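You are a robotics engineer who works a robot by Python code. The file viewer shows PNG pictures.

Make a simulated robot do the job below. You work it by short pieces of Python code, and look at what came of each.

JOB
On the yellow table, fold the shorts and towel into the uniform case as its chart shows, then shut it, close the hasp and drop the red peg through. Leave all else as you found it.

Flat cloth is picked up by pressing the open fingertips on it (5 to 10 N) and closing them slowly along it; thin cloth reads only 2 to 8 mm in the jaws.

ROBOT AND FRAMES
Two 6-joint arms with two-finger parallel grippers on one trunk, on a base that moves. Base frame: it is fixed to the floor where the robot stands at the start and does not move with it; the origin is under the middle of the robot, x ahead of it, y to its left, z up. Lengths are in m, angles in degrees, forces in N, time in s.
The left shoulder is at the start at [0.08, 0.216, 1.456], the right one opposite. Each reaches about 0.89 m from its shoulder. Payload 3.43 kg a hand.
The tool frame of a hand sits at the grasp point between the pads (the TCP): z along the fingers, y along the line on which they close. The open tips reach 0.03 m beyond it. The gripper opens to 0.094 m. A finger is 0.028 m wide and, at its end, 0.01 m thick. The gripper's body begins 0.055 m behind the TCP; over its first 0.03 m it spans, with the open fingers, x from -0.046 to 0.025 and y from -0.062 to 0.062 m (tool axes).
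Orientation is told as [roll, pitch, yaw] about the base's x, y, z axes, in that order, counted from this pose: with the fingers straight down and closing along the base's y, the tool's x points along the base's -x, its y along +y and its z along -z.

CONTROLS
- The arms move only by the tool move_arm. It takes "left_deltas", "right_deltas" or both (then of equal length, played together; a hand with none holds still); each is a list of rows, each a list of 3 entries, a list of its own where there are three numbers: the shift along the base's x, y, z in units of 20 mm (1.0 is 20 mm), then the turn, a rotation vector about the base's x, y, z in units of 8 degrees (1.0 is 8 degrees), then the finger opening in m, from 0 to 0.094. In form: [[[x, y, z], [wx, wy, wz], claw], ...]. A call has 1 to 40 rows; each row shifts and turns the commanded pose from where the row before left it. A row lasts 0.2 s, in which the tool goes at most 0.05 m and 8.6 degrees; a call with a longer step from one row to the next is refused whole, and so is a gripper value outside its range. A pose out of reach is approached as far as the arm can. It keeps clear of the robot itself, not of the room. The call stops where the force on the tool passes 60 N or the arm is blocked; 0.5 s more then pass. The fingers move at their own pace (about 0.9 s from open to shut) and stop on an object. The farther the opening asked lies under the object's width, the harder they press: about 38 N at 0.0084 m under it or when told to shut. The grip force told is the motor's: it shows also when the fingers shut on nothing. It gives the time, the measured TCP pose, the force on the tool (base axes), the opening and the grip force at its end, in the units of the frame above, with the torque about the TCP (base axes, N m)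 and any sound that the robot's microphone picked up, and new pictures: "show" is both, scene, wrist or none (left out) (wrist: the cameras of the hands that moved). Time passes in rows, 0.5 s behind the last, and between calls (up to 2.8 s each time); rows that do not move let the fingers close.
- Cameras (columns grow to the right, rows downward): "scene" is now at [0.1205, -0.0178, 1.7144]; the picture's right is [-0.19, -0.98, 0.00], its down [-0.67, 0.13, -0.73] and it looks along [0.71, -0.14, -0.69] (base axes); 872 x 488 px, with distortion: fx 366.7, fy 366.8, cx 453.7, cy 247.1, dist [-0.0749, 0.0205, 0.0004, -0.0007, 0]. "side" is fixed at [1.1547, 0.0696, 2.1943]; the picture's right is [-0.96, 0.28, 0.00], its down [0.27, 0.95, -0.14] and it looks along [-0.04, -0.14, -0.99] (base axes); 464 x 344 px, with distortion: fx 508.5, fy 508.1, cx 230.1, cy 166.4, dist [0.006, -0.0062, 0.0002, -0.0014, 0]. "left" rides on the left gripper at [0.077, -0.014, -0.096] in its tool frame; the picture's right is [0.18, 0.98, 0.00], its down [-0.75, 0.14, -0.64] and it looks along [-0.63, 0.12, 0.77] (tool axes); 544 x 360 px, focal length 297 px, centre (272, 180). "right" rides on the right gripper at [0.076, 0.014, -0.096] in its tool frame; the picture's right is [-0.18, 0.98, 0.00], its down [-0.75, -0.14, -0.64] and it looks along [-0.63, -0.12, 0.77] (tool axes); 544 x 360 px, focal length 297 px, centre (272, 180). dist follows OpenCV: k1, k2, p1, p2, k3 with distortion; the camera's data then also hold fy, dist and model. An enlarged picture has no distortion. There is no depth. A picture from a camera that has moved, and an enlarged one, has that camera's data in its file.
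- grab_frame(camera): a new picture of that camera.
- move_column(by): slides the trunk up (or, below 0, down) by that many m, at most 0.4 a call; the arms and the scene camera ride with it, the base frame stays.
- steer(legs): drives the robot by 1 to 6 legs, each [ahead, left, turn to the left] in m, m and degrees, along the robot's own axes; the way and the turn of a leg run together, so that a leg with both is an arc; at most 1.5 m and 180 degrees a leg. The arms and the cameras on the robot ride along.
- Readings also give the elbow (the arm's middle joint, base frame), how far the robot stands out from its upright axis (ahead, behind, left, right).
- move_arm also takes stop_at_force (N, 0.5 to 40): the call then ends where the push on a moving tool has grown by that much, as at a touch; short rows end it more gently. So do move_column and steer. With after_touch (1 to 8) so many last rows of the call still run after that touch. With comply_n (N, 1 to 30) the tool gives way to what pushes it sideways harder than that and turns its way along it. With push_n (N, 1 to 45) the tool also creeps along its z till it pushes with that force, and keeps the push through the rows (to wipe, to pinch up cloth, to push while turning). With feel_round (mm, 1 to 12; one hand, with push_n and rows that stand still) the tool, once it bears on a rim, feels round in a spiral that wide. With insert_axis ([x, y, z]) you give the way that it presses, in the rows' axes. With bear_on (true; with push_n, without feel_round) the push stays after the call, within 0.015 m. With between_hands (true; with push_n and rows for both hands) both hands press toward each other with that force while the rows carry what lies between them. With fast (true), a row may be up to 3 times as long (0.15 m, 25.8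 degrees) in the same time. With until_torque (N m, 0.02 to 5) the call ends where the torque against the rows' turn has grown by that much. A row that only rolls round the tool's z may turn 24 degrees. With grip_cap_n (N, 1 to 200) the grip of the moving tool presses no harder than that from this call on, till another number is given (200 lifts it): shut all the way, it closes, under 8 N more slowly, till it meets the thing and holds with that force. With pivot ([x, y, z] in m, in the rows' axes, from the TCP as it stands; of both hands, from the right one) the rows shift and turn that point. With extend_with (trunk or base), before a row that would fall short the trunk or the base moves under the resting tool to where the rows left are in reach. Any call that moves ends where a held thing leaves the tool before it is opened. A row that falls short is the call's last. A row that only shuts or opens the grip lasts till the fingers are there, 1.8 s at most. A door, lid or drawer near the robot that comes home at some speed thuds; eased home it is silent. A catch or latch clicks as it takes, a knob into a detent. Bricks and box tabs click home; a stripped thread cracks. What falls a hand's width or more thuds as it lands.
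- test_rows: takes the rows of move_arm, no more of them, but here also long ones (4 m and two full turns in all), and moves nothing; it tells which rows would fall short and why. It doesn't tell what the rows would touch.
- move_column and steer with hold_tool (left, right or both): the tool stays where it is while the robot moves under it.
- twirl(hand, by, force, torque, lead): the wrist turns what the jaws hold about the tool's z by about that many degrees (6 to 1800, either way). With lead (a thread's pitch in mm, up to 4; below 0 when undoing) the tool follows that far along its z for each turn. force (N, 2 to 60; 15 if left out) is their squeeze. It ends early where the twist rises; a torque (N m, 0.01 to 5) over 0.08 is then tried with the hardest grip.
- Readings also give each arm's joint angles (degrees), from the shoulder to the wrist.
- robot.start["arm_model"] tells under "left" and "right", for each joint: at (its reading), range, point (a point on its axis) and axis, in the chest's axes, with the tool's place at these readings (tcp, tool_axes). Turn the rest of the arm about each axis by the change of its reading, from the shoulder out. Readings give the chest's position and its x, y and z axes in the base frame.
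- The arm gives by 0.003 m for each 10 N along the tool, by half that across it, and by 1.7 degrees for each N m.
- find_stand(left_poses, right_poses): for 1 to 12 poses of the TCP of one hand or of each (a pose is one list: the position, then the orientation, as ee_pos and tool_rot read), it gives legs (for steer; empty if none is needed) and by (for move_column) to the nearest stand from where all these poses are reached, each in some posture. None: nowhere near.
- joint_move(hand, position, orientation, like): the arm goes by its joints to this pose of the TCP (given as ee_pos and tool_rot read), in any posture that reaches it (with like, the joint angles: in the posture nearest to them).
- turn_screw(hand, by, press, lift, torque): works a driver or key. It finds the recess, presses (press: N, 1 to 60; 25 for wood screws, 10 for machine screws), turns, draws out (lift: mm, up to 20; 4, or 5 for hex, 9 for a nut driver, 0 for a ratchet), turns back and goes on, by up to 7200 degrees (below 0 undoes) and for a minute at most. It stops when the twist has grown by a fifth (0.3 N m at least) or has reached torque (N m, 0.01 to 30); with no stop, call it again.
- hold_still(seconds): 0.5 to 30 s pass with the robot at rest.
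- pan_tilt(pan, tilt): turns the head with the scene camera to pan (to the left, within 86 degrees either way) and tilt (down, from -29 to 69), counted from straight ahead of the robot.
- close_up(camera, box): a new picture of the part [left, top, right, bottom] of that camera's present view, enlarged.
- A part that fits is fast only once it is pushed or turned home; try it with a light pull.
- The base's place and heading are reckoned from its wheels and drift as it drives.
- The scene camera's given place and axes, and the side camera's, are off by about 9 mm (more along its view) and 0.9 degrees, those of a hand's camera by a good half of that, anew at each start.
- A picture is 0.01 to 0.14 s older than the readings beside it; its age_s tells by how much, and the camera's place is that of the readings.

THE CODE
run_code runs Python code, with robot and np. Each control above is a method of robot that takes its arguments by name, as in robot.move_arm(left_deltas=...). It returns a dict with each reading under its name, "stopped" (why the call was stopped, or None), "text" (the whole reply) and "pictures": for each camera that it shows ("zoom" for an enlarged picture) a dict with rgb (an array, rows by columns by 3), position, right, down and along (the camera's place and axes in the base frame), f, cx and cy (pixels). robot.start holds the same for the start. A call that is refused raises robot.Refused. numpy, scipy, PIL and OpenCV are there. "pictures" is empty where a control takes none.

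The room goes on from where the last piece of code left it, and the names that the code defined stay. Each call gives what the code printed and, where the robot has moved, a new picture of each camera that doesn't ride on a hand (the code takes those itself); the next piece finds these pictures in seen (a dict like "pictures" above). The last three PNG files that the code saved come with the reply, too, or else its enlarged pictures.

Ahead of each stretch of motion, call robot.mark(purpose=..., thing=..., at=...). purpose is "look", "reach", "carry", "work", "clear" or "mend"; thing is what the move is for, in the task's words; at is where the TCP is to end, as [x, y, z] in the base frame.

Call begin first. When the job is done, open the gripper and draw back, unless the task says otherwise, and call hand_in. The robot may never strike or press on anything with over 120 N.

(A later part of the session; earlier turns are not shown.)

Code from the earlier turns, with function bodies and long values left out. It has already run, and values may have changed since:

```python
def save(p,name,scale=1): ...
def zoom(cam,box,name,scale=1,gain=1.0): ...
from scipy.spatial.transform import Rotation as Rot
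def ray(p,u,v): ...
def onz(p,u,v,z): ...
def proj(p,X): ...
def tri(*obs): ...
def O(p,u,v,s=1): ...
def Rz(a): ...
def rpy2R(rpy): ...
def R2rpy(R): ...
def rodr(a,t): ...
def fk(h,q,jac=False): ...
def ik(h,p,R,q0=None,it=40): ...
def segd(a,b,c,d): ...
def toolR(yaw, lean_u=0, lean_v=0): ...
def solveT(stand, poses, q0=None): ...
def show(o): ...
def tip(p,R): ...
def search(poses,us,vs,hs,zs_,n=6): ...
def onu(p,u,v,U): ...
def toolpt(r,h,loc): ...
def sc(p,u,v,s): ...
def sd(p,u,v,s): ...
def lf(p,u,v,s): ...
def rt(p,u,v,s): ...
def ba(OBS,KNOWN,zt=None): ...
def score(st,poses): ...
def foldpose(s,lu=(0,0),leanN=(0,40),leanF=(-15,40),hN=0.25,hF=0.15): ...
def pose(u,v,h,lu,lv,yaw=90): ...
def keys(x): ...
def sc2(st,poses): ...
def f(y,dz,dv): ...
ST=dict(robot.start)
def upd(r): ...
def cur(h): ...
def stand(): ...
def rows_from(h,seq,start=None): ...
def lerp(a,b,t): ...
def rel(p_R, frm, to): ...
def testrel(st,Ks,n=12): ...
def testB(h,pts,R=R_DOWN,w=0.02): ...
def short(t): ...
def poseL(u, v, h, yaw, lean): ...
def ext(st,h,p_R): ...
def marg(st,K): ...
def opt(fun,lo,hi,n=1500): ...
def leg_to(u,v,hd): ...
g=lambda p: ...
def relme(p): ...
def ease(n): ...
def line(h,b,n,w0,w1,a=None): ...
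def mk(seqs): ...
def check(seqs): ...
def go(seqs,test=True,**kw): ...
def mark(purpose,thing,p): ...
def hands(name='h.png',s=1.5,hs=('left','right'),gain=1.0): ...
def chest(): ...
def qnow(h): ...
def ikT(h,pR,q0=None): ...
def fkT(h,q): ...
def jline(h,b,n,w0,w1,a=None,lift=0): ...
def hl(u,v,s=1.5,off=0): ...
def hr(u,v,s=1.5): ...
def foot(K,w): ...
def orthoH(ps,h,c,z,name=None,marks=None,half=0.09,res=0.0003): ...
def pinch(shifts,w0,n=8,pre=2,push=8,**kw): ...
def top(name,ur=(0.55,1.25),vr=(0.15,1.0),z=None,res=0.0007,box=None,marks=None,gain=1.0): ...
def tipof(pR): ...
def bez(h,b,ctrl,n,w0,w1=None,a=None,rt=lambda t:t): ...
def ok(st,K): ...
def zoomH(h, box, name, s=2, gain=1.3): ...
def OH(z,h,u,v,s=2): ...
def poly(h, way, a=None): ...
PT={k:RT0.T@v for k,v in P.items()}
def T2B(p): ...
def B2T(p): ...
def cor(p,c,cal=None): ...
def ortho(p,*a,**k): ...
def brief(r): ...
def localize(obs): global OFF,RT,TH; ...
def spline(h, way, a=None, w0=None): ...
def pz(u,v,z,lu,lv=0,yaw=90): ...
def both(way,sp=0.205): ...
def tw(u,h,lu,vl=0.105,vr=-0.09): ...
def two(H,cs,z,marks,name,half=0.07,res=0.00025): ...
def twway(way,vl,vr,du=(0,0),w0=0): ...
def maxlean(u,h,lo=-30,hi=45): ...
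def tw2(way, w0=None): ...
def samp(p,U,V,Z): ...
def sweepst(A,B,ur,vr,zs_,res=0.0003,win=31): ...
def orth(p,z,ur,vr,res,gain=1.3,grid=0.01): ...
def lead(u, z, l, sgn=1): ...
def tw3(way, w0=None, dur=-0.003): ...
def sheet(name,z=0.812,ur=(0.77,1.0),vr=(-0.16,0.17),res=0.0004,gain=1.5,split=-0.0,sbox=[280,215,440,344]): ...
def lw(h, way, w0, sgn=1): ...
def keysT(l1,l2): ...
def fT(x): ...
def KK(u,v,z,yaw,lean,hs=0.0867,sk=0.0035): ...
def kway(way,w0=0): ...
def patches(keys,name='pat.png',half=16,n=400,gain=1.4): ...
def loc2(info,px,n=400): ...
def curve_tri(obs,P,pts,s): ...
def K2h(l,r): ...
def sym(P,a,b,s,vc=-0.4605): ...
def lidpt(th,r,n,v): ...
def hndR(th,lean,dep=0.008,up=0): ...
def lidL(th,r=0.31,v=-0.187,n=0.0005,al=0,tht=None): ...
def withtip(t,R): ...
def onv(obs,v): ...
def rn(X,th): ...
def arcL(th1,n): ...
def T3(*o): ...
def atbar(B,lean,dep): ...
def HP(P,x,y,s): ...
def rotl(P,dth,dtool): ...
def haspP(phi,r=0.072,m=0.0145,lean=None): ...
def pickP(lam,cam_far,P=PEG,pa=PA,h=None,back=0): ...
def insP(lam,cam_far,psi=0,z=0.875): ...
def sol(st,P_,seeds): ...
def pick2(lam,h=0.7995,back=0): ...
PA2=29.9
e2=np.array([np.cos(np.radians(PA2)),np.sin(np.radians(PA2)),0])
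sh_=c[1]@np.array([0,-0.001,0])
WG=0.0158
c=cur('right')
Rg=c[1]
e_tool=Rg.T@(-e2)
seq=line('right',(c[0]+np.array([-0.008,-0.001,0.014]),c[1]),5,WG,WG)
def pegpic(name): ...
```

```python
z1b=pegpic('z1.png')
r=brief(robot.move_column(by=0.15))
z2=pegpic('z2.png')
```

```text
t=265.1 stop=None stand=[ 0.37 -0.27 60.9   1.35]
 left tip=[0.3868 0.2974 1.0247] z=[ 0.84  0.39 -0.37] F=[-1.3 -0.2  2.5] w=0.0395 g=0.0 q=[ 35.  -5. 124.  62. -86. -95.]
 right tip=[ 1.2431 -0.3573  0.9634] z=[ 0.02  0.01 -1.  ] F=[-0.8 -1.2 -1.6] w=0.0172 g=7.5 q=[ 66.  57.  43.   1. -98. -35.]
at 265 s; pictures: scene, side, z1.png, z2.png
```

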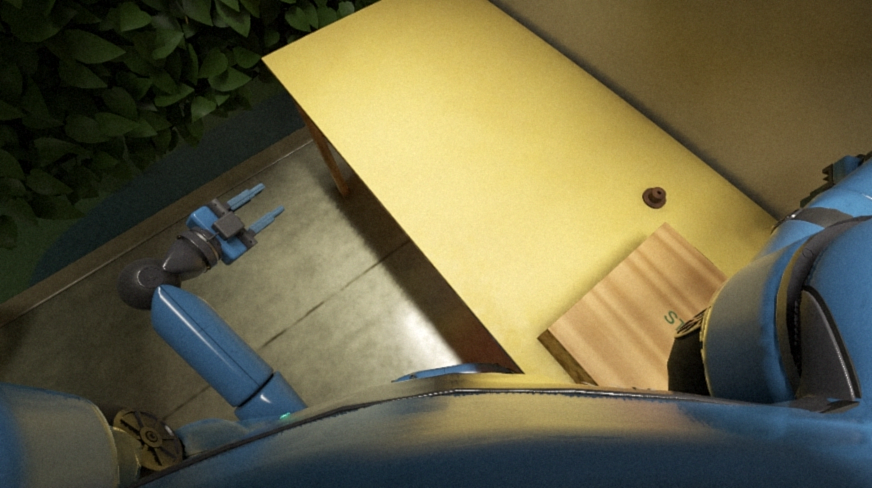

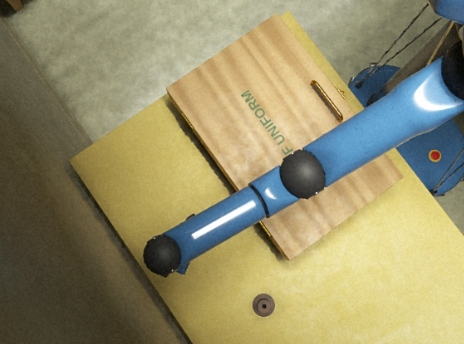

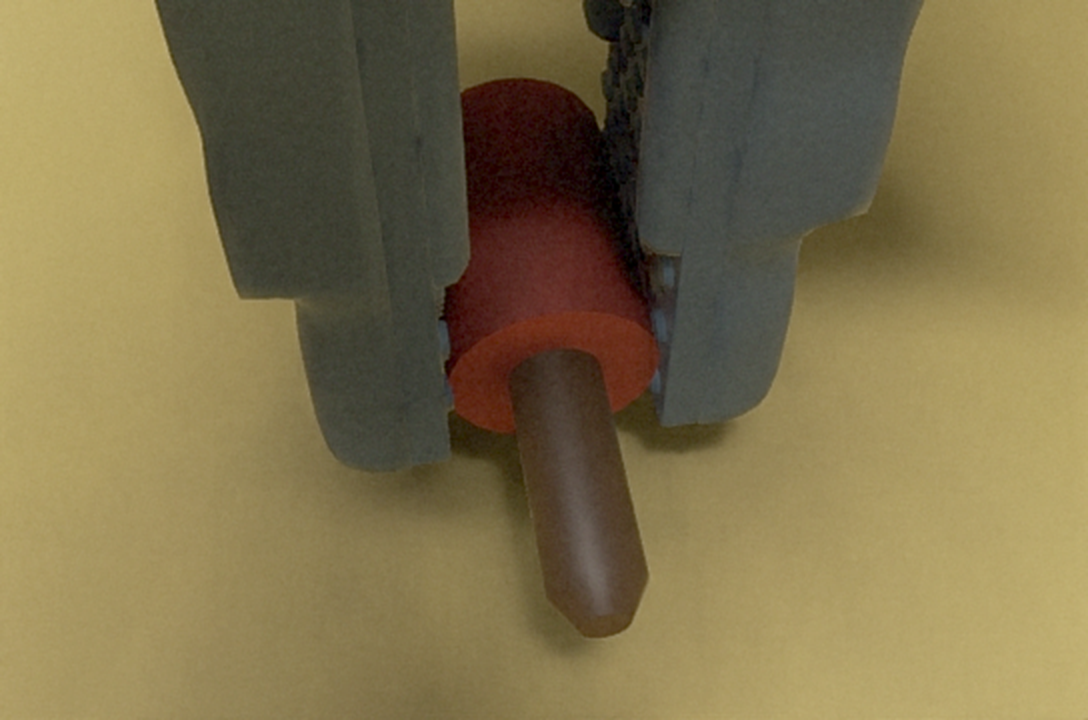

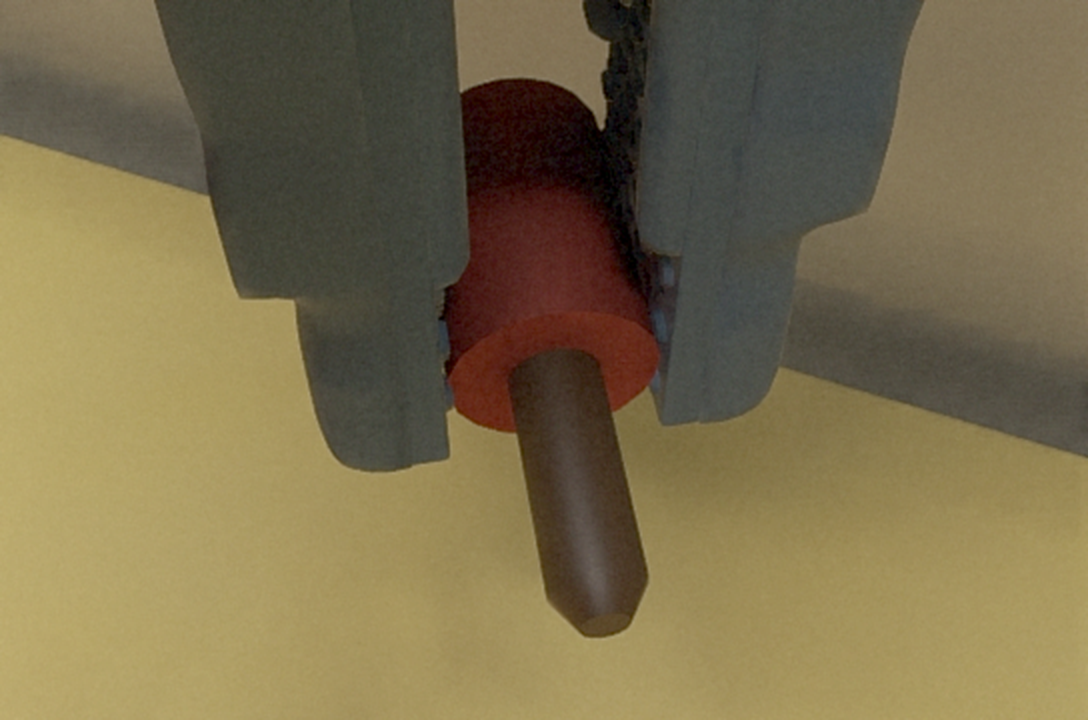

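```python
print(e_tool)
PT_TIP=np.array([0.0,0,0.0214])+0.037*e_tool;PT_SH=np.array([0.0,0,0.0214])+0.0145*e_tool
def Rins(psi=0):
    R0_=np.array([[0,0,1.],[0,1,0],[-1,0,0]]);rv=np.cross(R0_@e_tool,[0,0,-1.]);return Rz(np.radians(psi))@Rot.from_rotvec(rv).as_matrix()@R0_
def ins2(u,v,ztip,psi=0): R=Rins(psi);return (np.array([u,v,ztip])-R@PT_TIP,R)
print(np.round(Rins(),3),Rins()@e_tool)
me=stand();qa=qnow('right')
for S4 in [(0.05,-0.12,0,1.35),(0.10,-0.12,-5,1.35),(0.15,-0.12,-12,1.35),(0.2,-0.12,-20,1.35)]:
    o=sol(S4,ins2(0.633,-0.4605,0.87),[[20,-10,100,90,-40,-100]])[1];o2=sol(S4,ins2(0.633,-0.4605,0.835),[o['q']])[1];qb=o['q']
    path=[fkT('right',qa+(qb-qa)*t) for t in np.linspace(0.1,1,10)]
    t=robot.test_rows(right_deltas=rows_from('right',[P_+(WG,) for P_ in path]+[rel(ins2(0.633,-0.4605,0.835),S4,me)+(WG,),rel(ins2(0.58,-0.4605,0.84),S4,me)+(WG,)]))
    print(S4,np.round(o['q']),np.round(o2['q']),np.round(tipof(rel(cur('right'),me,S4)),2),t['text'][:200],np.round(leg_to(*S4[:3]),3))
```

```text
[ 0.9997 -0.     -0.0262]
[[ 0.026 -0.     1.   ]
 [ 0.     1.    -0.   ]
 [-1.     0.     0.026]] [-0. -0. -1.]
(0.05, -0.12, 0, 1.35) [  24.   -7.   88.  112.  -26. -113.] [  24.   -5.   79.  123.  -29. -126.] [ 0.4  -0.92  0.96] every row is in reach [ -0.21    0.306 -60.9  ]
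(0.1, -0.12, -5, 1.35) [  21.  -11.   92.  111.  -28. -113.] [  21.   -9.   84.  121.  -31. -125.] [ 0.38 -0.95  0.96] every row is in reach [ -0.178   0.274 -65.9  ]
(0.15, -0.12, -12, 1.35) [  15.  -15.   95.  111.  -29. -113.] [  15.  -13.   87.  121.  -32. -124.] [ 0.32 -0.98  0.96] every row is in reach [ -0.148   0.244 -72.9  ]
(0.2, -0.12, -20, 1.35) [   8.  -17.   97.  111.  -30. -113.] [   8.  -15.   89.  120.  -33. -124.] [ 0.25 -1.    0.96] every row is in reach [ -0.117   0.218 -80.9  ]
at 265 s; pictures: scene, side
```

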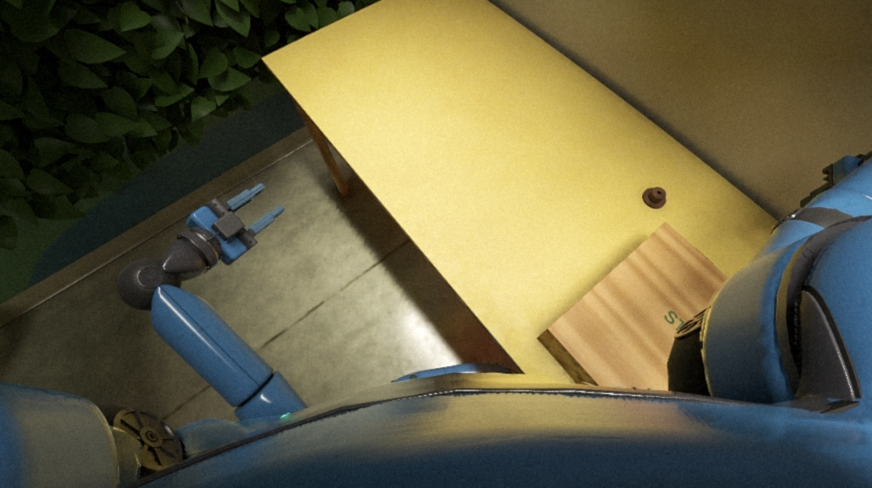

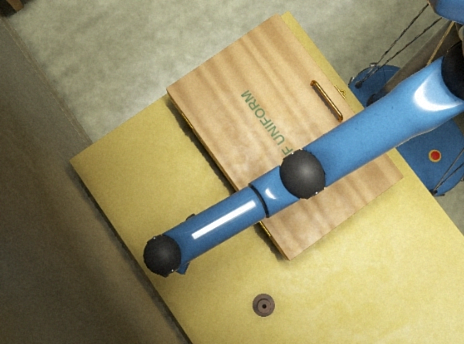

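```python
print(stand()); print(cur('right')); print(PT); print(PT_TIP,PT_SH,e_tool,Rins)
pegpic('z.png')
```

```text
(np.float64(0.3704183280782506), np.float64(-0.270166858486838), np.float64(60.89979769601031), 1.3505)
(array([ 1.2424, -0.3576,  0.9934]), array([[-0.8666, -0.4984,  0.0236],
       [-0.4983,  0.8669,  0.0115],
       [-0.0262, -0.0017, -0.9997]]))
{'rim_FL': array([ 0.6584, -0.1868,  0.8902]), 'rim_FR': array([ 0.6581, -0.7338,  0.8905]), 'rim_BR': array([ 1.0179, -0.733 ,  0.8906]), 'rim_BL': array([ 1.0175, -0.1875,  0.8907]), 'bot_FL': array([ 0.6585, -0.1867,  0.7979]), 'bot_FR': array([ 0.6561, -0.7342,  0.798 ]), 'floor_BR': array([ 1.0029, -0.7221,  0.8104]), 'div_B': array([ 1.0066, -0.3747,  0.8732]), 'staple': array([ 0.6352, -0.4604,  0.8547]), 'table_FR': array([ 0.5879, -0.7519,  0.7972]), 'towel_BR': array([ 1.046 , -0.1352,  0.7983]), 'towel_FR': array([ 0.6238, -0.1269,  0.7987]), 'lid_TR': array([ 1.1018, -0.7347,  1.2497]), 'stand': array([ 1.1402, -0.1258,  0.822 ]), 'hem_RO': array([0.6794, 0.2587, 0.8016]), 'hem_RI': array([0.6772, 0.5378, 0.8017]), 'hem_LI': array([0.6771, 0.6061, 0.8021]), 'crotch': array([0.8639, 0.571 , 0.8016]), 'notchR': array([0.8672, 0.288 , 0.8019]), 'waistL': array([1.1641, 0.7693, 0.8047]), 'lid_FL': array([ 0.658 , -0.187 ,  0.8995]), 'lid_FR': array([ 0.658 , -0.734 ,  0.8995]), 'lid_BL': array([ 1.018 , -0.187 ,  0.8995])}
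[ 0.037  -0.      0.0204] [ 0.0145 -0.      0.021 ] [ 0.9997 -0.     -0.0262] <function Rins at 0x7f44cd37a700>
at 265 s; pictures: z.png
```

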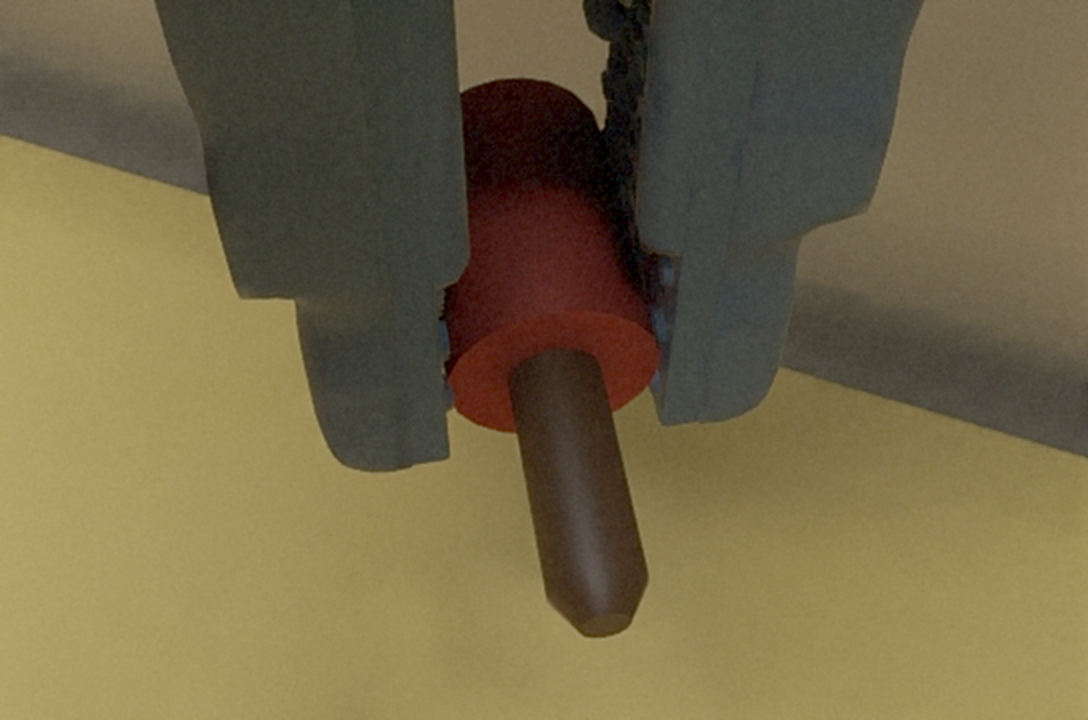

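```python
p=robot.grab_frame(camera='scene')['pictures']['scene'];save(p['rgb'],'sc.png',1)
p=robot.grab_frame(camera='side')['pictures']['side'];save(p['rgb'],'sd.png',2)
print({k:v for k,v in ST.items() if k not in ('pictures','arm_model','text')})
```

```text
{'stopped': None, 't': 265.1, 'left_ee_pos': [0.2551, 0.3844, 1.0359], 'left_tool_rot': [57.9, -45.5, -23.3], 'left_contact_force': [-1.2, -0.6, 2.5], 'left_moment': [-0.27, 0.24, -0.28], 'left_gripper_width': 0.0395, 'left_finger_force': 0.0, 'left_joint angles': [35.4, -4.6, 0.0, 124.5, 61.9, -86.0, -95.3], 'left_elbow': [0.235, -0.013, 0.986], 'right_ee_pos': [1.2911, 0.0429, 0.9934], 'right_tool_rot': [-0.1, -1.5, 47.8], 'right_contact_force': [-0.4, -1.4, -1.6], 'right_moment': [0.27, -0.16, 0.06], 'right_gripper_width': 0.0172, 'right_finger_force': 7.5, 'right_joint angles': [65.9, 56.6, 0.0, 43.1, 0.8, -98.3, -34.8], 'right_elbow': [0.975, -0.032, 1.182], 'trunk travel left (down, up)': [-0.683, 0.157], 'robot x, y, heading': [0.4345, -0.1419, 78.8], 'stands out': [0.52, 0.4, 0.46, 0.86], 'chest position': [0.434, -0.1401, 1.3505], 'chest axes': [[0.1952, 0.9808, -0.0004], [-0.9808, 0.1952, 0.0002], [0.0003, 0.0003, 1.0]], 'head pan, tilt': [-10.1, 66.0], 'cut short': 'leg 1', "left joints allow a turn about the tool's z of": [70.0, -260.0], "right joints allow a turn about the tool's z of": [200.0, -130.0], 'left_mean force': [-2.4, 1.25, 2.75], 'right_mean force': [-0.01, -0.91, 2.15], 'stopped in row 6 (right hand)': "the force on the tool changed by as much as was asked; the commanded pose now lies on the row's line, as far along as the tool got", 'stopped in row 7 (right hand)': "the force on the tool changed by as much as was asked; the commanded pose now lies on the row's line, as far along as the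 tool got", 'heard': 'thud', 'stopped in row 11 (right hand)': 'the held thing left the tool; the commanded pose is now the measured one'}
at 265 s; pictures: sc.png, sd.png
```

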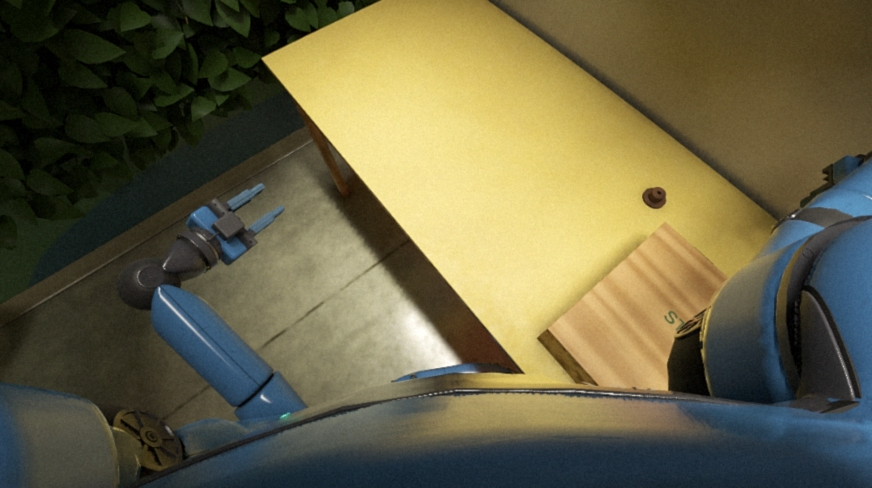

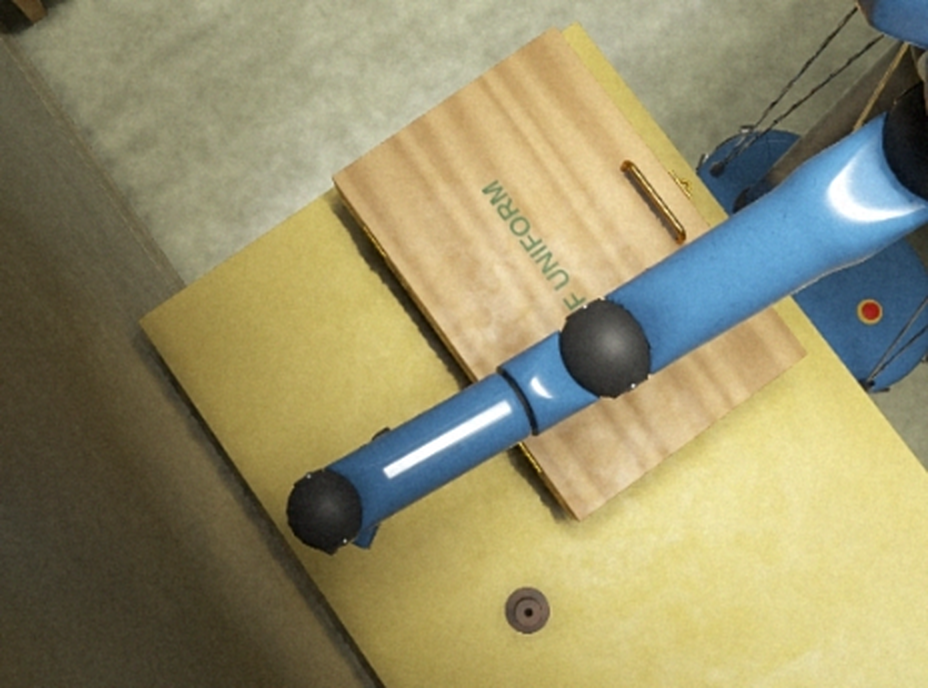

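```python
mark('carry','red peg',np.array([0.38,-0.95,0.99]))
lg=leg_to(0.10,-0.12,-5);print(lg)
r=brief(robot.steer(legs=[lg]))
print(r['text'][:600])
z=pegpic('z.png')
```

```text
[-0.1781516991383639, 0.2742655191461207, -65.89979769601031]
t=268.9 stop=None stand=[ 0.1   -0.123 -6.1    1.351]
 left tip=[0.6288 0.0857 1.0255] z=[ 0.69 -0.63 -0.37] F=[0.6 3.2 0.6] w=0.0395 g=0.0 q=[ 35.  -4. 124.  62. -86. -95.]
 right tip=[ 0.3605 -0.9594  0.9646] z=[ 0.02 -0.02 -1.  ] F=[-2.3  0.4 -0.3] w=0.0172 g=7.8 q=[ 66.  57.  43.   1. -98. -35.] 
t: 268.9
left_ee_pos: [0.5456, 0.2877, 1.0366]
left_tool_rot: [58.0, -45.5, -90.4]
left_contact_force: [-0.4, 3.2, 0.6]
left_moment: [-0.15, 0.07, -0.56]
left_gripper_width: 0.0395
left_finger_force: 0.0
left_joint angles: [35.4, -4.5, 0.0, 124.5, 62.0, -86.1, -95.3]
left_elbow: [0.173, 0.151, 0.987]
right_ee_pos: [0.6361, -0.8005, 0.9946]
right_tool_rot: [-0.1, -1.6, -19.2]
right_contact_force: [-2.3, -0.3, -0.3]
right_moment: [0.03, -0.29, 0.03]
right_gripper_width: 0.0172
right_finger_force: 7.8
right_joint angles: [65.9, 56.6, 0.0, 43.1, 0.8, -98.4, -34.8]
right_elbow: [0.444, -0.539, 1.18
at 269 s; pictures: scene, side, z.png
```

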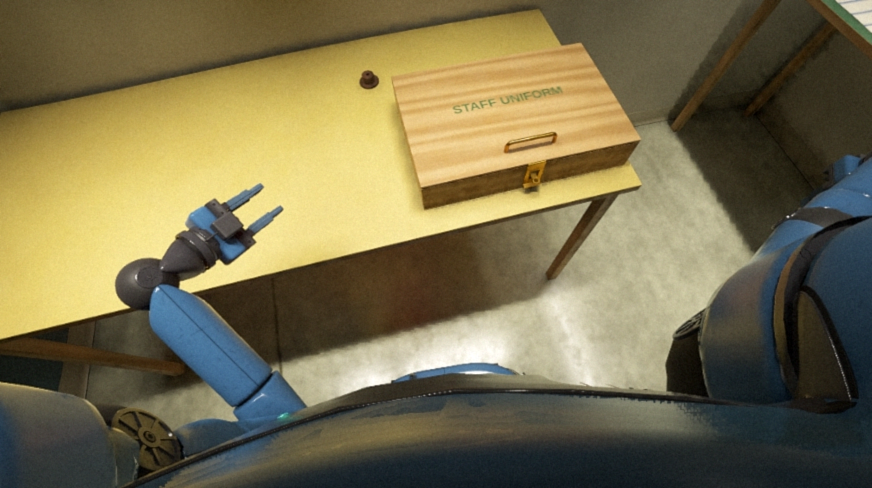

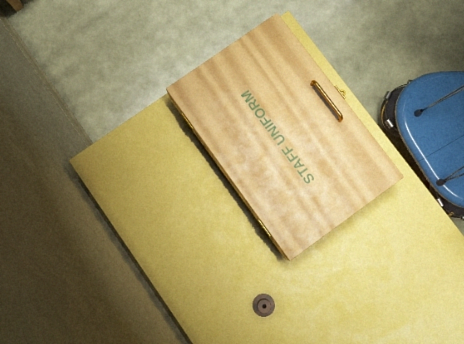

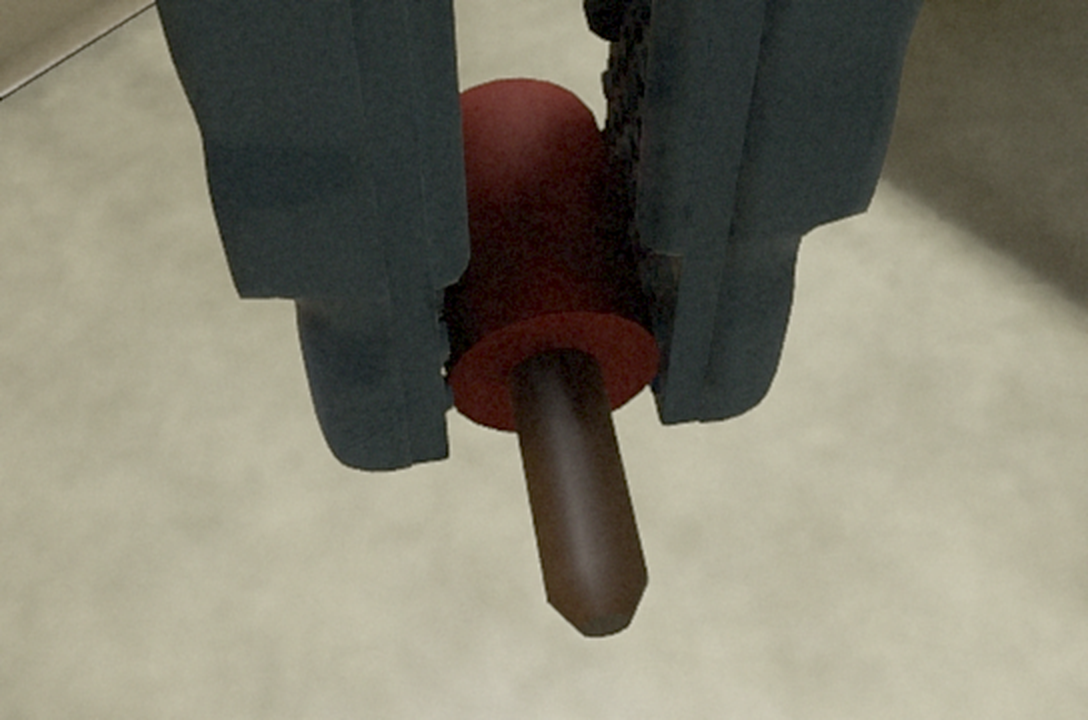

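```python
info=patches(['lid_FL','lid_BL','stand','bot_FL','staple','table_FR','lid_FR','bot_FR'])
```

```text
at 269 s; pictures: pat.png
```

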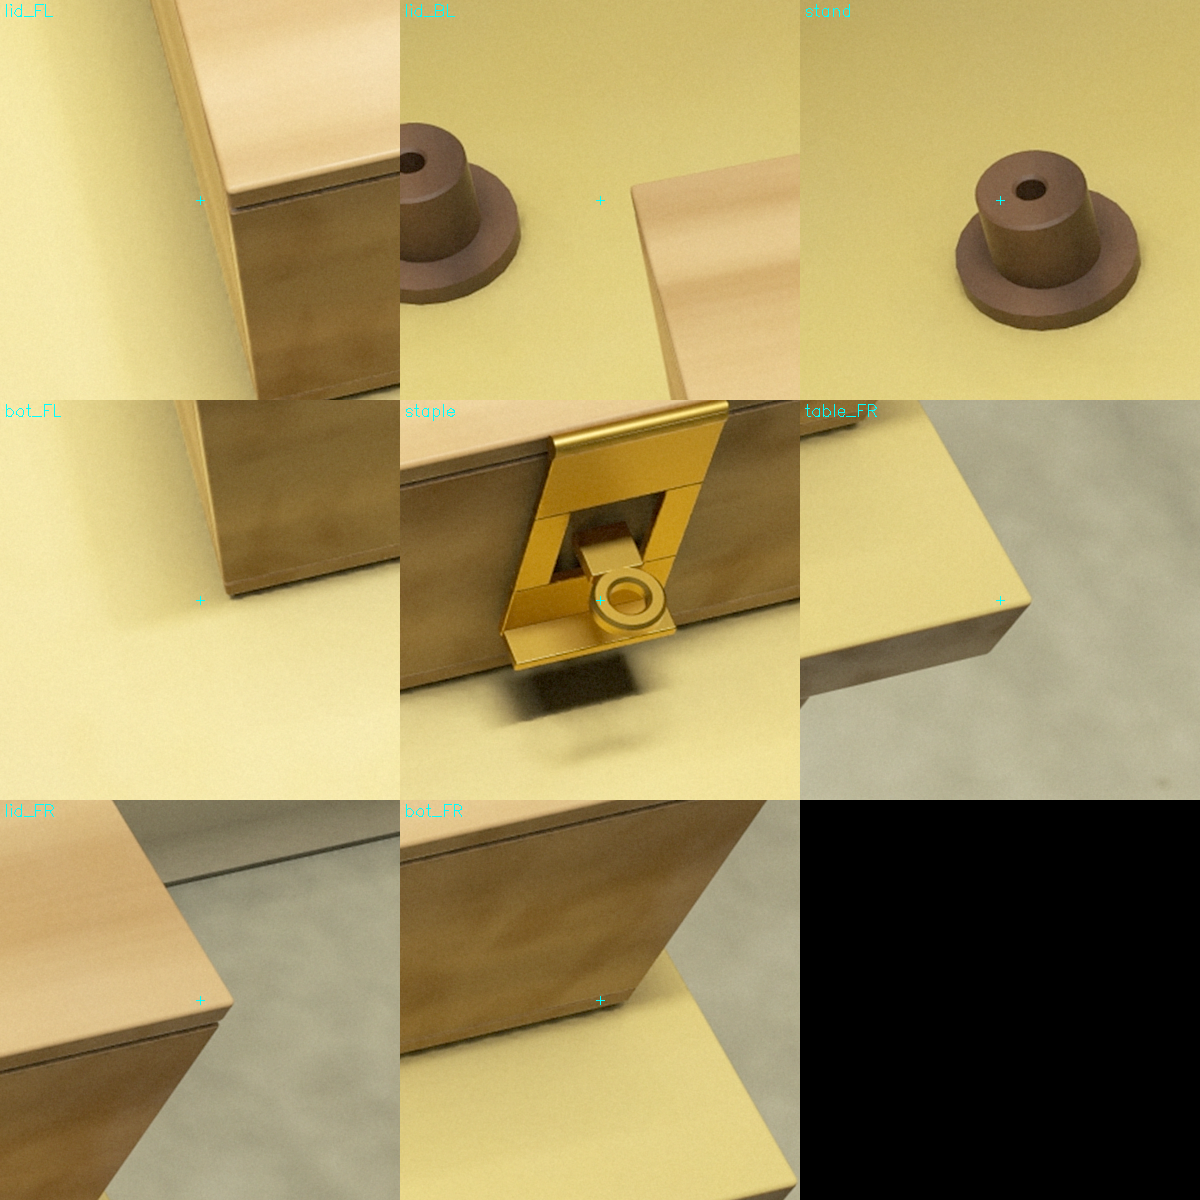

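```python
loc2(info,[(227,192),(631,188),(1031,188),(228,598),(628,597),(1031,600),(234,1003),(627,1003)])
k_,z,x0,y0=info[4]
print('ring on z .855',B2T(onz(z,x0+228,y0+197,0.855)))
print(cur('right'))
print(PT_TIP)
```

```text
frame [ 0.0017 -0.001 ] 17.524350858357767 res mm [0.9 1.1 1.1 1.7 0.3 1.3 0.8 0.2]
[ 0.0992 -0.1194 -5.7244  1.3506]
ring on z .855 [ 0.6352 -0.4601  0.855 ]
(array([ 0.3642, -0.9534,  0.9946]), array([[-0.8012,  0.598 ,  0.0213],
       [ 0.5977,  0.8015, -0.0181],
       [-0.0279, -0.0017, -0.9996]]))
[ 0.037  -0.      0.0204]
at 269 s; pictures: none, as the robot has not moved
```

```python
h='right'
Pend=ins2(0.626,-0.4603,0.871)
Pmid=ins2(0.54,-0.475,0.895)
qa,_=ikT(h,cur(h));qb,e=ikT(h,Pend,np.array([21,-11,92,111,-28,-113.]));print(qa,qb,e)
qm,e=ikT(h,Pmid,qb);print(qm,e)
qm2,e=ikT(h,Pmid,qa);print(qm2,e)
CAM=np.array([0.076,0.014,-0.096])
for t in np.linspace(0,1,11):
    p,R=fkT(h,qa+(qm-qa)*t);print(round(t,1),np.round(p,3),np.round(R[:,2],2),np.round(R[:,0],2),'cam',np.round(p+R@CAM,3),'wrist',np.round(p-0.25*R[:,2],3))
print(robot.start['arm_model']['right'])
```

```text
[ 65.9186  56.7075  42.8848   0.8132 -98.2372 -34.836 ] [  20.766   -11.7758   92.6967  110.4456  -28.4675 -112.2353] 2.5089561679755088e-05
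[  35.2454  -22.474   105.3861  100.2448  -41.8131 -102.3421] 1.004136176637084e-05
[  35.2462  -22.4735  105.3877  100.2398  -41.8144 -102.3364] 2.038194999038654e-06
0.0 [ 0.364 -0.954  0.995] [ 0.02 -0.02 -1.  ] [-0.8   0.6  -0.03] cam [ 0.31  -0.895  1.088] wrist [ 0.359 -0.949  1.244]
0.1 [ 0.425 -0.917  0.947] [ 0.21 -0.02 -0.98] [-0.88  0.44 -0.19] cam [ 0.345 -0.87   1.027] wrist [ 0.373 -0.913  1.191]
0.2 [ 0.479 -0.871  0.91 ] [ 0.39  0.01 -0.92] [-0.88  0.29 -0.37] cam [ 0.379 -0.836  0.972] wrist [ 0.383 -0.872  1.141]
0.3 [ 0.523 -0.818  0.884] [ 0.55  0.04 -0.84] [-0.83  0.16 -0.54] cam [ 0.409 -0.795  0.925] wrist [ 0.386 -0.827  1.093]
0.4 [ 0.556 -0.76   0.87 ] [ 0.69  0.08 -0.72] [-0.73  0.06 -0.69] cam [ 0.435 -0.748  0.888] wrist [ 0.385 -0.779  1.05 ]
0.5 [ 0.577 -0.701  0.865] [ 0.8   0.11 -0.59] [-0.59 -0.   -0.81] cam [ 0.454 -0.698  0.861] wrist [ 0.377 -0.728  1.012]
0.6 [ 0.586 -0.644  0.868] [ 0.89  0.12 -0.45] [-0.45 -0.04 -0.89] cam [ 0.465 -0.645  0.843] wrist [ 0.364 -0.675  0.98 ]
0.7 [ 0.583 -0.592  0.879] [ 0.94  0.12 -0.3 ] [-0.3  -0.05 -0.95] cam [ 0.467 -0.594  0.835] wrist [ 0.347 -0.623  0.955]
0.8 [ 0.569 -0.545  0.894] [ 0.98  0.1  -0.17] [-0.17 -0.05 -0.98] cam [ 0.461 -0.545  0.835] wrist [ 0.324 -0.571  0.937]
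0.9 [ 0.547 -0.506  0.912] [ 1.    0.06 -0.06] [-0.06 -0.03 -1.  ] cam [ 0.446 -0.5    0.841] wrist [ 0.298 -0.522  0.927]
1.0 [ 0.519 -0.475  0.931] [ 1.   -0.    0.03] [ 0.03  0.   -1.  ] cam [ 0.425 -0.461  0.853] wrist [ 0.269 -0.475  0.925]
{'at': [-1.96, 11.65, 0.0, 103.77, -0.07, -115.13, 1.95], 'range': [[-107.0, 107.0], [-66.0, 124.0], [0.0, 0.0], [2.0, 147.0], [-164.0, 164.0], [-115.0, 115.0], [-172.0, 172.0]], 'point': [[0.0796, -0.2156, 0.1021], [0.0796, -0.2156, 0.0002], [0.1016, -0.2149, -0.1063], [0.1891, -0.2119, -0.3473], [0.2967, -0.2082, -0.337], [0.4916, -0.2015, -0.2443], [0.4919, -0.2016, -0.3143]], 'axis': [[0.0003, 0.0, -1.0], [0.0343, -0.9994, 0.0], [0.0, 0.0, 0.0], [0.0343, -0.9994, 0.0], [0.9026, 0.031, 0.4294], [0.0338, -0.9994, 0.0011], [0.0053, -0.0009, -1.0]], 'slides': [False, False, False, False, False, False, False], 'tcp': [0.4927, -0.2017, -0.4493], 'tool_axes': [[-1.0, 0.0002, -0.0053], [0.0002, 1.0, -0.0009], [0.0053, -0.0009, -1.0]]}
at 269 s; pictures: none, as the robot has not moved
```

```python
from scipy.interpolate import CubicSpline
a=cur(h)
ws=[]
for t,dz,du in ((0.33,0.075,-0.03),(0.66,0.075,-0.045)):
    p,R=fkT(h,qa+(qm-qa)*t);ws.append((p+[du,0,dz],R))
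p,R=fkT(h,qa+(qm-qa)*0.9);ws.append((np.array([0.555,-0.49,0.928]),ins2(0,0,0,2)[1]))
pts=[a]+ws+[Pend]
X=np.array([np.r_[p,Rot.from_matrix(R@a[1].T).as_rotvec()] for p,R in pts]);print(np.round(X,3))
ts=[0,8,15,22,29]
f=CubicSpline(ts,X,bc_type='clamped')
seq=[];qq=qa
for t in range(1,30):
    x=f(t);R=Rot.from_rotvec(x[3:]).as_matrix()@a[1];seq.append((x[:3],R,WG))
    qq,e=ikT(h,(x[:3],R),qq)
    print(t,np.round(x[:3],3),'tips',np.round(x[:3]+0.03*R[:,2],3),'peg',np.round(x[:3]+R@PT_TIP,3),'cam',np.round(x[:3]+R@CAM,3),np.round(qq),round(e,4))
rows=rows_from(h,seq);print(max(np.linalg.norm(r[0]) for r in rows)*0.02,max(np.linalg.norm(r[1]) for r in rows)*8)
print(check({h:seq}))
```

```text
[[ 0.364 -0.953  0.995  0.     0.     0.   ]
 [ 0.505 -0.801  0.954 -0.104 -0.608  0.515]
 [ 0.54  -0.612  0.949 -0.298 -1.163  0.686]
 [ 0.555 -0.49   0.928 -0.474 -1.522  0.531]
 [ 0.605 -0.46   0.907 -0.5   -1.511  0.504]]
1 [ 0.368 -0.95   0.993] tips [ 0.37  -0.951  0.963] peg [ 0.339 -0.929  0.971] cam [ 0.312 -0.892  1.086] [ 66.  56.  45.   2. -99. -35.] 0.0001
2 [ 0.38 -0.94  0.99] tips [ 0.382 -0.941  0.96 ] peg [ 0.351 -0.92   0.966] cam [ 0.317 -0.884  1.08 ] [ 65.  53.  49.   4. -99. -37.] 0.0
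3 [ 0.397 -0.925  0.984] tips [ 0.401 -0.926  0.955] peg [ 0.368 -0.907  0.959] cam [ 0.325 -0.873  1.07 ] [  64.   50.   55.    8. -100.  -38.] 0.0
4 [ 0.418 -0.906  0.978] tips [ 0.425 -0.906  0.949] peg [ 0.39 -0.89  0.95] cam [ 0.335 -0.858  1.056] [  63.   46.   61.   12. -100.  -41.] 0.0
5 [ 0.441 -0.883  0.971] tips [ 0.451 -0.883  0.943] peg [ 0.415 -0.87   0.941] cam [ 0.348 -0.841  1.04 ] [ 62.  42.  66.  17. -99. -43.] 0.0
6 [ 0.464 -0.857  0.965] tips [ 0.477 -0.857  0.937] peg [ 0.44  -0.846  0.931] cam [ 0.361 -0.822  1.023] [ 61.  37.  71.  23. -98. -46.] 0.0
7 [ 0.486 -0.829  0.959] tips [ 0.501 -0.828  0.933] peg [ 0.465 -0.821  0.923] cam [ 0.375 -0.803  1.005] [ 60.  33.  75.  28. -96. -49.] 0.0
8 [ 0.505 -0.801  0.954] tips [ 0.522 -0.799  0.93 ] peg [ 0.487 -0.795  0.916] cam [ 0.388 -0.782  0.988] [ 59.  29.  79.  34. -93. -51.] 0.0
9 [ 0.519 -0.772  0.951] tips [ 0.539 -0.77   0.928] peg [ 0.505 -0.768  0.911] cam [ 0.398 -0.76   0.973] [ 58.  25.  83.  39. -91. -54.] 0.0
10 [ 0.529 -0.744  0.949] tips [ 0.55  -0.741  0.929] peg [ 0.518 -0.741  0.908] cam [ 0.406 -0.737  0.961] [ 57.  21.  87.  43. -88. -57.] 0.0
11 [ 0.535 -0.716  0.948] tips [ 0.558 -0.712  0.93 ] peg [ 0.528 -0.714  0.907] cam [ 0.412 -0.713  0.949] [ 56.  17.  91.  47. -86. -59.] 0.0
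12 [ 0.539 -0.688  0.949] tips [ 0.563 -0.685  0.932] peg [ 0.535 -0.687  0.906] cam [ 0.416 -0.688  0.94 ] [ 55.  13.  94.  51. -83. -61.] 0.0
13 [ 0.54  -0.662  0.949] tips [ 0.566 -0.658  0.934] peg [ 0.54  -0.661  0.907] cam [ 0.419 -0.663  0.93 ] [ 54.   8.  98.  55. -80. -63.] 0.0
14 [ 0.541 -0.636  0.949] tips [ 0.568 -0.632  0.936] peg [ 0.543 -0.635  0.907] cam [ 0.421 -0.639  0.922] [ 53.   4. 100.  59. -76. -65.] 0.0
15 [ 0.54  -0.612  0.949] tips [ 0.568 -0.608  0.938] peg [ 0.546 -0.611  0.907] cam [ 0.423 -0.614  0.913] [ 51.   0. 103.  63. -72. -68.] 0.0
16 [ 0.54  -0.589  0.948] tips [ 0.568 -0.586  0.939] peg [ 0.549 -0.588  0.906] cam [ 0.425 -0.59   0.903] [ 50.  -4. 104.  67. -68. -71.] 0.0
17 [ 0.54  -0.568  0.946] tips [ 0.569 -0.565  0.939] peg [ 0.551 -0.567  0.905] cam [ 0.428 -0.568  0.893] [ 48.  -7. 105.  71. -63. -75.] 0.0
18 [ 0.54  -0.549  0.943] tips [ 0.57  -0.546  0.938] peg [ 0.555 -0.548  0.903] cam [ 0.433 -0.546  0.883] [ 46. -10. 105.  76. -59. -80.] 0.0
19 [ 0.542 -0.531  0.94 ] tips [ 0.572 -0.529  0.937] peg [ 0.559 -0.53   0.901] cam [ 0.438 -0.526  0.874] [ 43. -13. 104.  82. -54. -85.] 0.0
20 [ 0.545 -0.515  0.936] tips [ 0.575 -0.513  0.935] peg [ 0.563 -0.514  0.898] cam [ 0.445 -0.508  0.865] [ 40. -14. 103.  88. -50. -90.] 0.0
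21 [ 0.549 -0.502  0.932] tips [ 0.579 -0.5    0.932] peg [ 0.569 -0.501  0.895] cam [ 0.452 -0.492  0.857] [ 37. -15. 102.  93. -46. -95.] 0.0
22 [ 0.555 -0.49   0.928] tips [ 0.585 -0.489  0.929] peg [ 0.576 -0.489  0.892] cam [ 0.461 -0.479  0.85 ] [  34.  -16.  100.   99.  -42. -101.] 0.0
23 [ 0.563 -0.481  0.924] tips [ 0.593 -0.48   0.925] peg [ 0.585 -0.48   0.888] cam [ 0.47  -0.469  0.844] [  30.  -16.   98.  103.  -39. -105.] 0.0
24 [ 0.572 -0.474  0.92 ] tips [ 0.602 -0.473  0.921] peg [ 0.594 -0.473  0.884] cam [ 0.48  -0.461  0.839] [  27.  -15.   97.  107.  -36. -108.] 0.0
25 [ 0.581 -0.468  0.916] tips [ 0.611 -0.468  0.917] peg [ 0.604 -0.468  0.88 ] cam [ 0.489 -0.455  0.835] [  25.  -14.   95.  109.  -33. -111.] 0.0
26 [ 0.59  -0.464  0.912] tips [ 0.62  -0.464  0.914] peg [ 0.612 -0.464  0.876] cam [ 0.498 -0.451  0.832] [  23.  -13.   94.  110.  -31. -112.] 0.0
27 [ 0.598 -0.462  0.91 ] tips [ 0.628 -0.462  0.911] peg [ 0.619 -0.462  0.874] cam [ 0.504 -0.448  0.83 ] [  22.  -13.   93.  111.  -30. -112.] 0.0002
28 [ 0.603 -0.461  0.908] tips [ 0.633 -0.461  0.909] peg [ 0.624 -0.461  0.872] cam [ 0.509 -0.447  0.829] [  21.  -12.   93.  111.  -29. -112.] 0.0001
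29 [ 0.605 -0.46   0.907] tips [ 0.635 -0.46   0.908] peg [ 0.626 -0.46   0.871] cam [ 0.511 -0.446  0.829] [  21.  -12.   93.  110.  -28. -112.] 0.0
0.03571799462388916 7.712127759779577
right hand would fall short: row 21 (row 21: the arm would meet the robot's body; short by 0.008 m and 2.0 degrees; another posture of the arm reaches the last pose; with extend_with the robot looks for a place from which the rows are in reach)
False
at 269 s; pictures: scene, side
```

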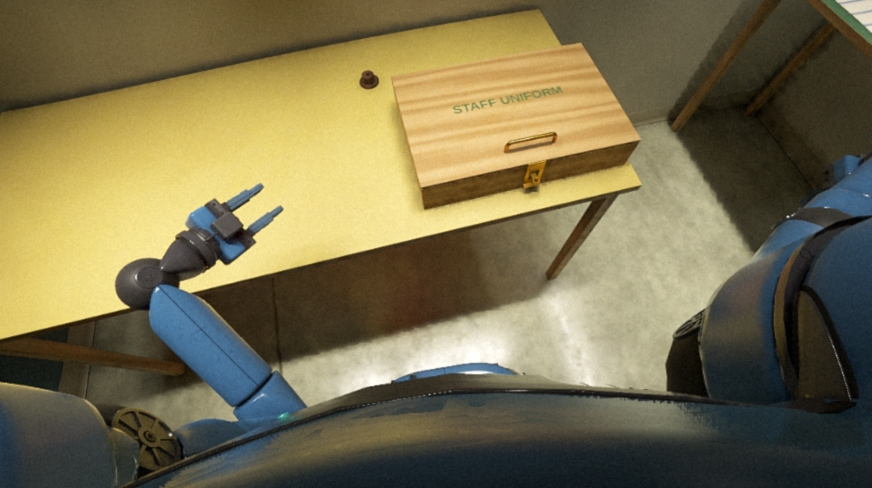

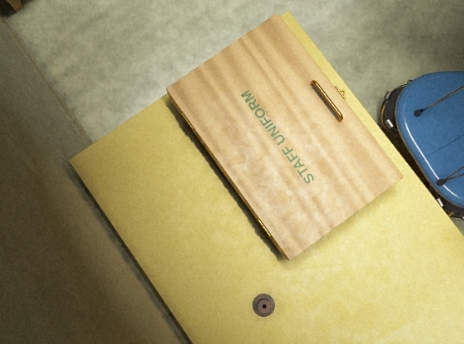

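```python
def build(p1,p2,p3,ts=[0,8,15,22,29]):
    pts=[a,(np.array(p1),ws[0][1]),(np.array(p2),ws[1][1]),(np.array(p3),ws[2][1]),Pend]
    X=np.array([np.r_[p,Rot.from_matrix(R@a[1].T).as_rotvec()] for p,R in pts])
    f=CubicSpline(ts,X,bc_type='clamped');seq=[]
    for t in range(1,ts[-1]+1):
        x=f(t);seq.append((x[:3],Rot.from_rotvec(x[3:]).as_matrix()@a[1],WG))
    return seq
seq=build([0.505,-0.801,0.964],[0.568,-0.615,0.955],[0.587,-0.487,0.93])
qq=qa
for t,(p,R,_) in enumerate(seq):
    qq,e=ikT(h,(p,R),qq)
    if t%2==0: print(t+1,np.round(p,3),'tips',np.round(p+0.03*R[:,2],3),'peg',np.round(p+R@PT_TIP,3),'cam',np.round(p+R@CAM,3),np.round(qq),round(e,4))
rows=rows_from(h,seq);print(max(np.linalg.norm(r[0]) for r in rows)*0.02,max(np.linalg.norm(r[1]) for r in rows)*8)
print(check({h:seq}))
ext_=line(h,ins2(0.635,-0.4603,0.86),3,WG,WG,a=Pend)+line(h,ins2(0.635,-0.4603,0.835),3,WG,WG,a=ins2(0.635,-0.4603,0.86))
for back in (0.61,0.60,0.59,0.57):
    print(back,check({h:seq+ext_+line(h,ins2(back,-0.4603,0.84),4,WG,WG,a=ins2(0.635,-0.4603,0.835))}))
```

```text
1 [ 0.368 -0.95   0.994] tips [ 0.369 -0.951  0.964] peg [ 0.339 -0.929  0.972] cam [ 0.311 -0.892  1.086] [ 66.  56.  45.   2. -99. -35.] 0.0001
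3 [ 0.396 -0.925  0.987] tips [ 0.4   -0.926  0.958] peg [ 0.367 -0.907  0.962] cam [ 0.324 -0.872  1.072] [  65.   50.   55.    8. -101.  -38.] 0.0
5 [ 0.439 -0.882  0.978] tips [ 0.448 -0.883  0.949] peg [ 0.413 -0.869  0.947] cam [ 0.345 -0.841  1.047] [  63.   42.   67.   17. -100.  -43.] 0.0
7 [ 0.485 -0.829  0.968] tips [ 0.5   -0.828  0.942] peg [ 0.464 -0.821  0.932] cam [ 0.374 -0.803  1.014] [ 60.  34.  77.  29. -97. -48.] 0.0
9 [ 0.522 -0.773  0.961] tips [ 0.542 -0.771  0.939] peg [ 0.508 -0.769  0.922] cam [ 0.401 -0.761  0.984] [ 57.  26.  84.  39. -92. -53.] 0.0
11 [ 0.546 -0.718  0.958] tips [ 0.569 -0.714  0.94 ] peg [ 0.538 -0.716  0.917] cam [ 0.422 -0.715  0.959] [ 55.  18.  91.  47. -86. -57.] 0.0
13 [ 0.56  -0.665  0.957] tips [ 0.586 -0.661  0.942] peg [ 0.559 -0.664  0.915] cam [ 0.438 -0.667  0.939] [ 52.  11.  96.  54. -79. -61.] 0.0
15 [ 0.568 -0.615  0.955] tips [ 0.596 -0.611  0.944] peg [ 0.574 -0.614  0.913] cam [ 0.45  -0.617  0.919] [ 48.   3. 100.  61. -70. -66.] 0.0
17 [ 0.574 -0.57   0.95 ] tips [ 0.603 -0.566  0.944] peg [ 0.585 -0.569  0.91 ] cam [ 0.462 -0.569  0.898] [ 43.  -4. 102.  69. -59. -73.] 0.0
19 [ 0.579 -0.53   0.943] tips [ 0.609 -0.528  0.94 ] peg [ 0.596 -0.529  0.904] cam [ 0.475 -0.525  0.877] [ 38.  -9. 101.  80. -49. -82.] 0.0
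21 [ 0.584 -0.499  0.935] tips [ 0.614 -0.497  0.934] peg [ 0.604 -0.498  0.898] cam [ 0.487 -0.49   0.859] [ 32. -12.  99.  93. -40. -94.] 0.0
23 [ 0.59  -0.478  0.925] tips [ 0.62  -0.477  0.927] peg [ 0.612 -0.477  0.889] cam [ 0.497 -0.466  0.845] [  26.  -13.   96.  104.  -35. -105.] 0.0
25 [ 0.597 -0.466  0.917] tips [ 0.627 -0.466  0.918] peg [ 0.619 -0.466  0.881] cam [ 0.505 -0.453  0.836] [  23.  -12.   94.  110.  -31. -111.] 0.0
27 [ 0.602 -0.461  0.91 ] tips [ 0.632 -0.461  0.911] peg [ 0.624 -0.461  0.874] cam [ 0.509 -0.447  0.831] [  21.  -12.   93.  111.  -29. -113.] 0.0001
29 [ 0.605 -0.46   0.907] tips [ 0.635 -0.46   0.908] peg [ 0.626 -0.46   0.871] cam [ 0.511 -0.446  0.829] [  21.  -12.   93.  110.  -28. -112.] 0.0
0.0358520655406668 7.712127759779577
True
0.61 True
0.6 True
0.59 True
0.57 True
at 269 s; pictures: scene, side
```

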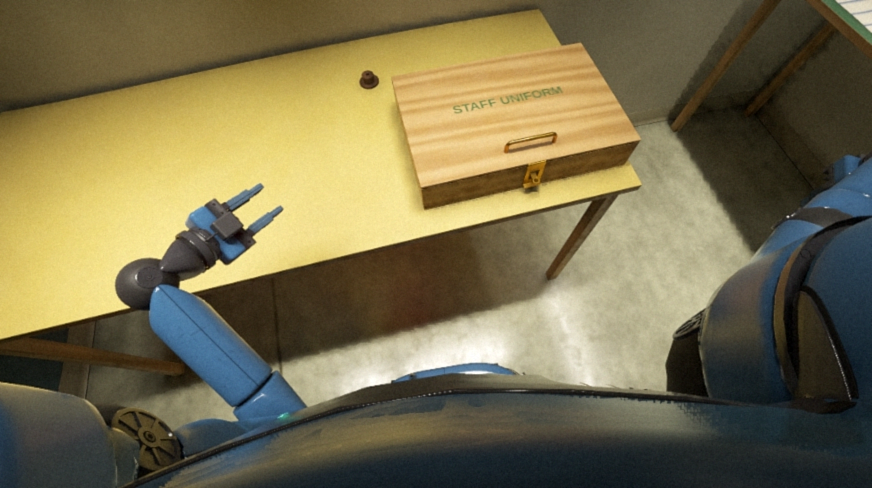

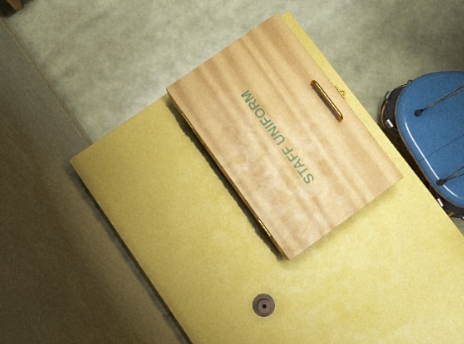

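```python
ring=np.array([0.6352,-0.4602,0.855])
REF={}
for c in ('scene','side','left'):
    p=cor(robot.grab_frame(camera=c)['pictures'][c],c);uv=proj(p,T2B(ring))[0];print(c,uv,np.round(B2T(p['position']),3))
    REF[c+'_uv']=uv
u,v=REF['scene_uv'];REF['scene_box']=[int(u-40),int(v-30),int(u+40),int(v+20)];REF['scene']=zoom('scene',REF['scene_box'],'r1.png',1,1.2)
u,v=REF['side_uv'];REF['side_box']=[int(u-24),int(v-18),int(u+24),int(v+18)];REF['side']=zoom('side',REF['side_box'],'r2.png',2,1.0)
save(p['rgb'],'l.png',2)
```

```text
scene [536.0478 180.6074] [ 0.202 -0.14   1.588]
side [341.7572  92.7798] [ 1.115 -0.311  2.19 ]
left [ 85.8209 106.0639] [0.545 0.219 1.008]
at 269 s; pictures: r1.png, r2.png, l.png
```

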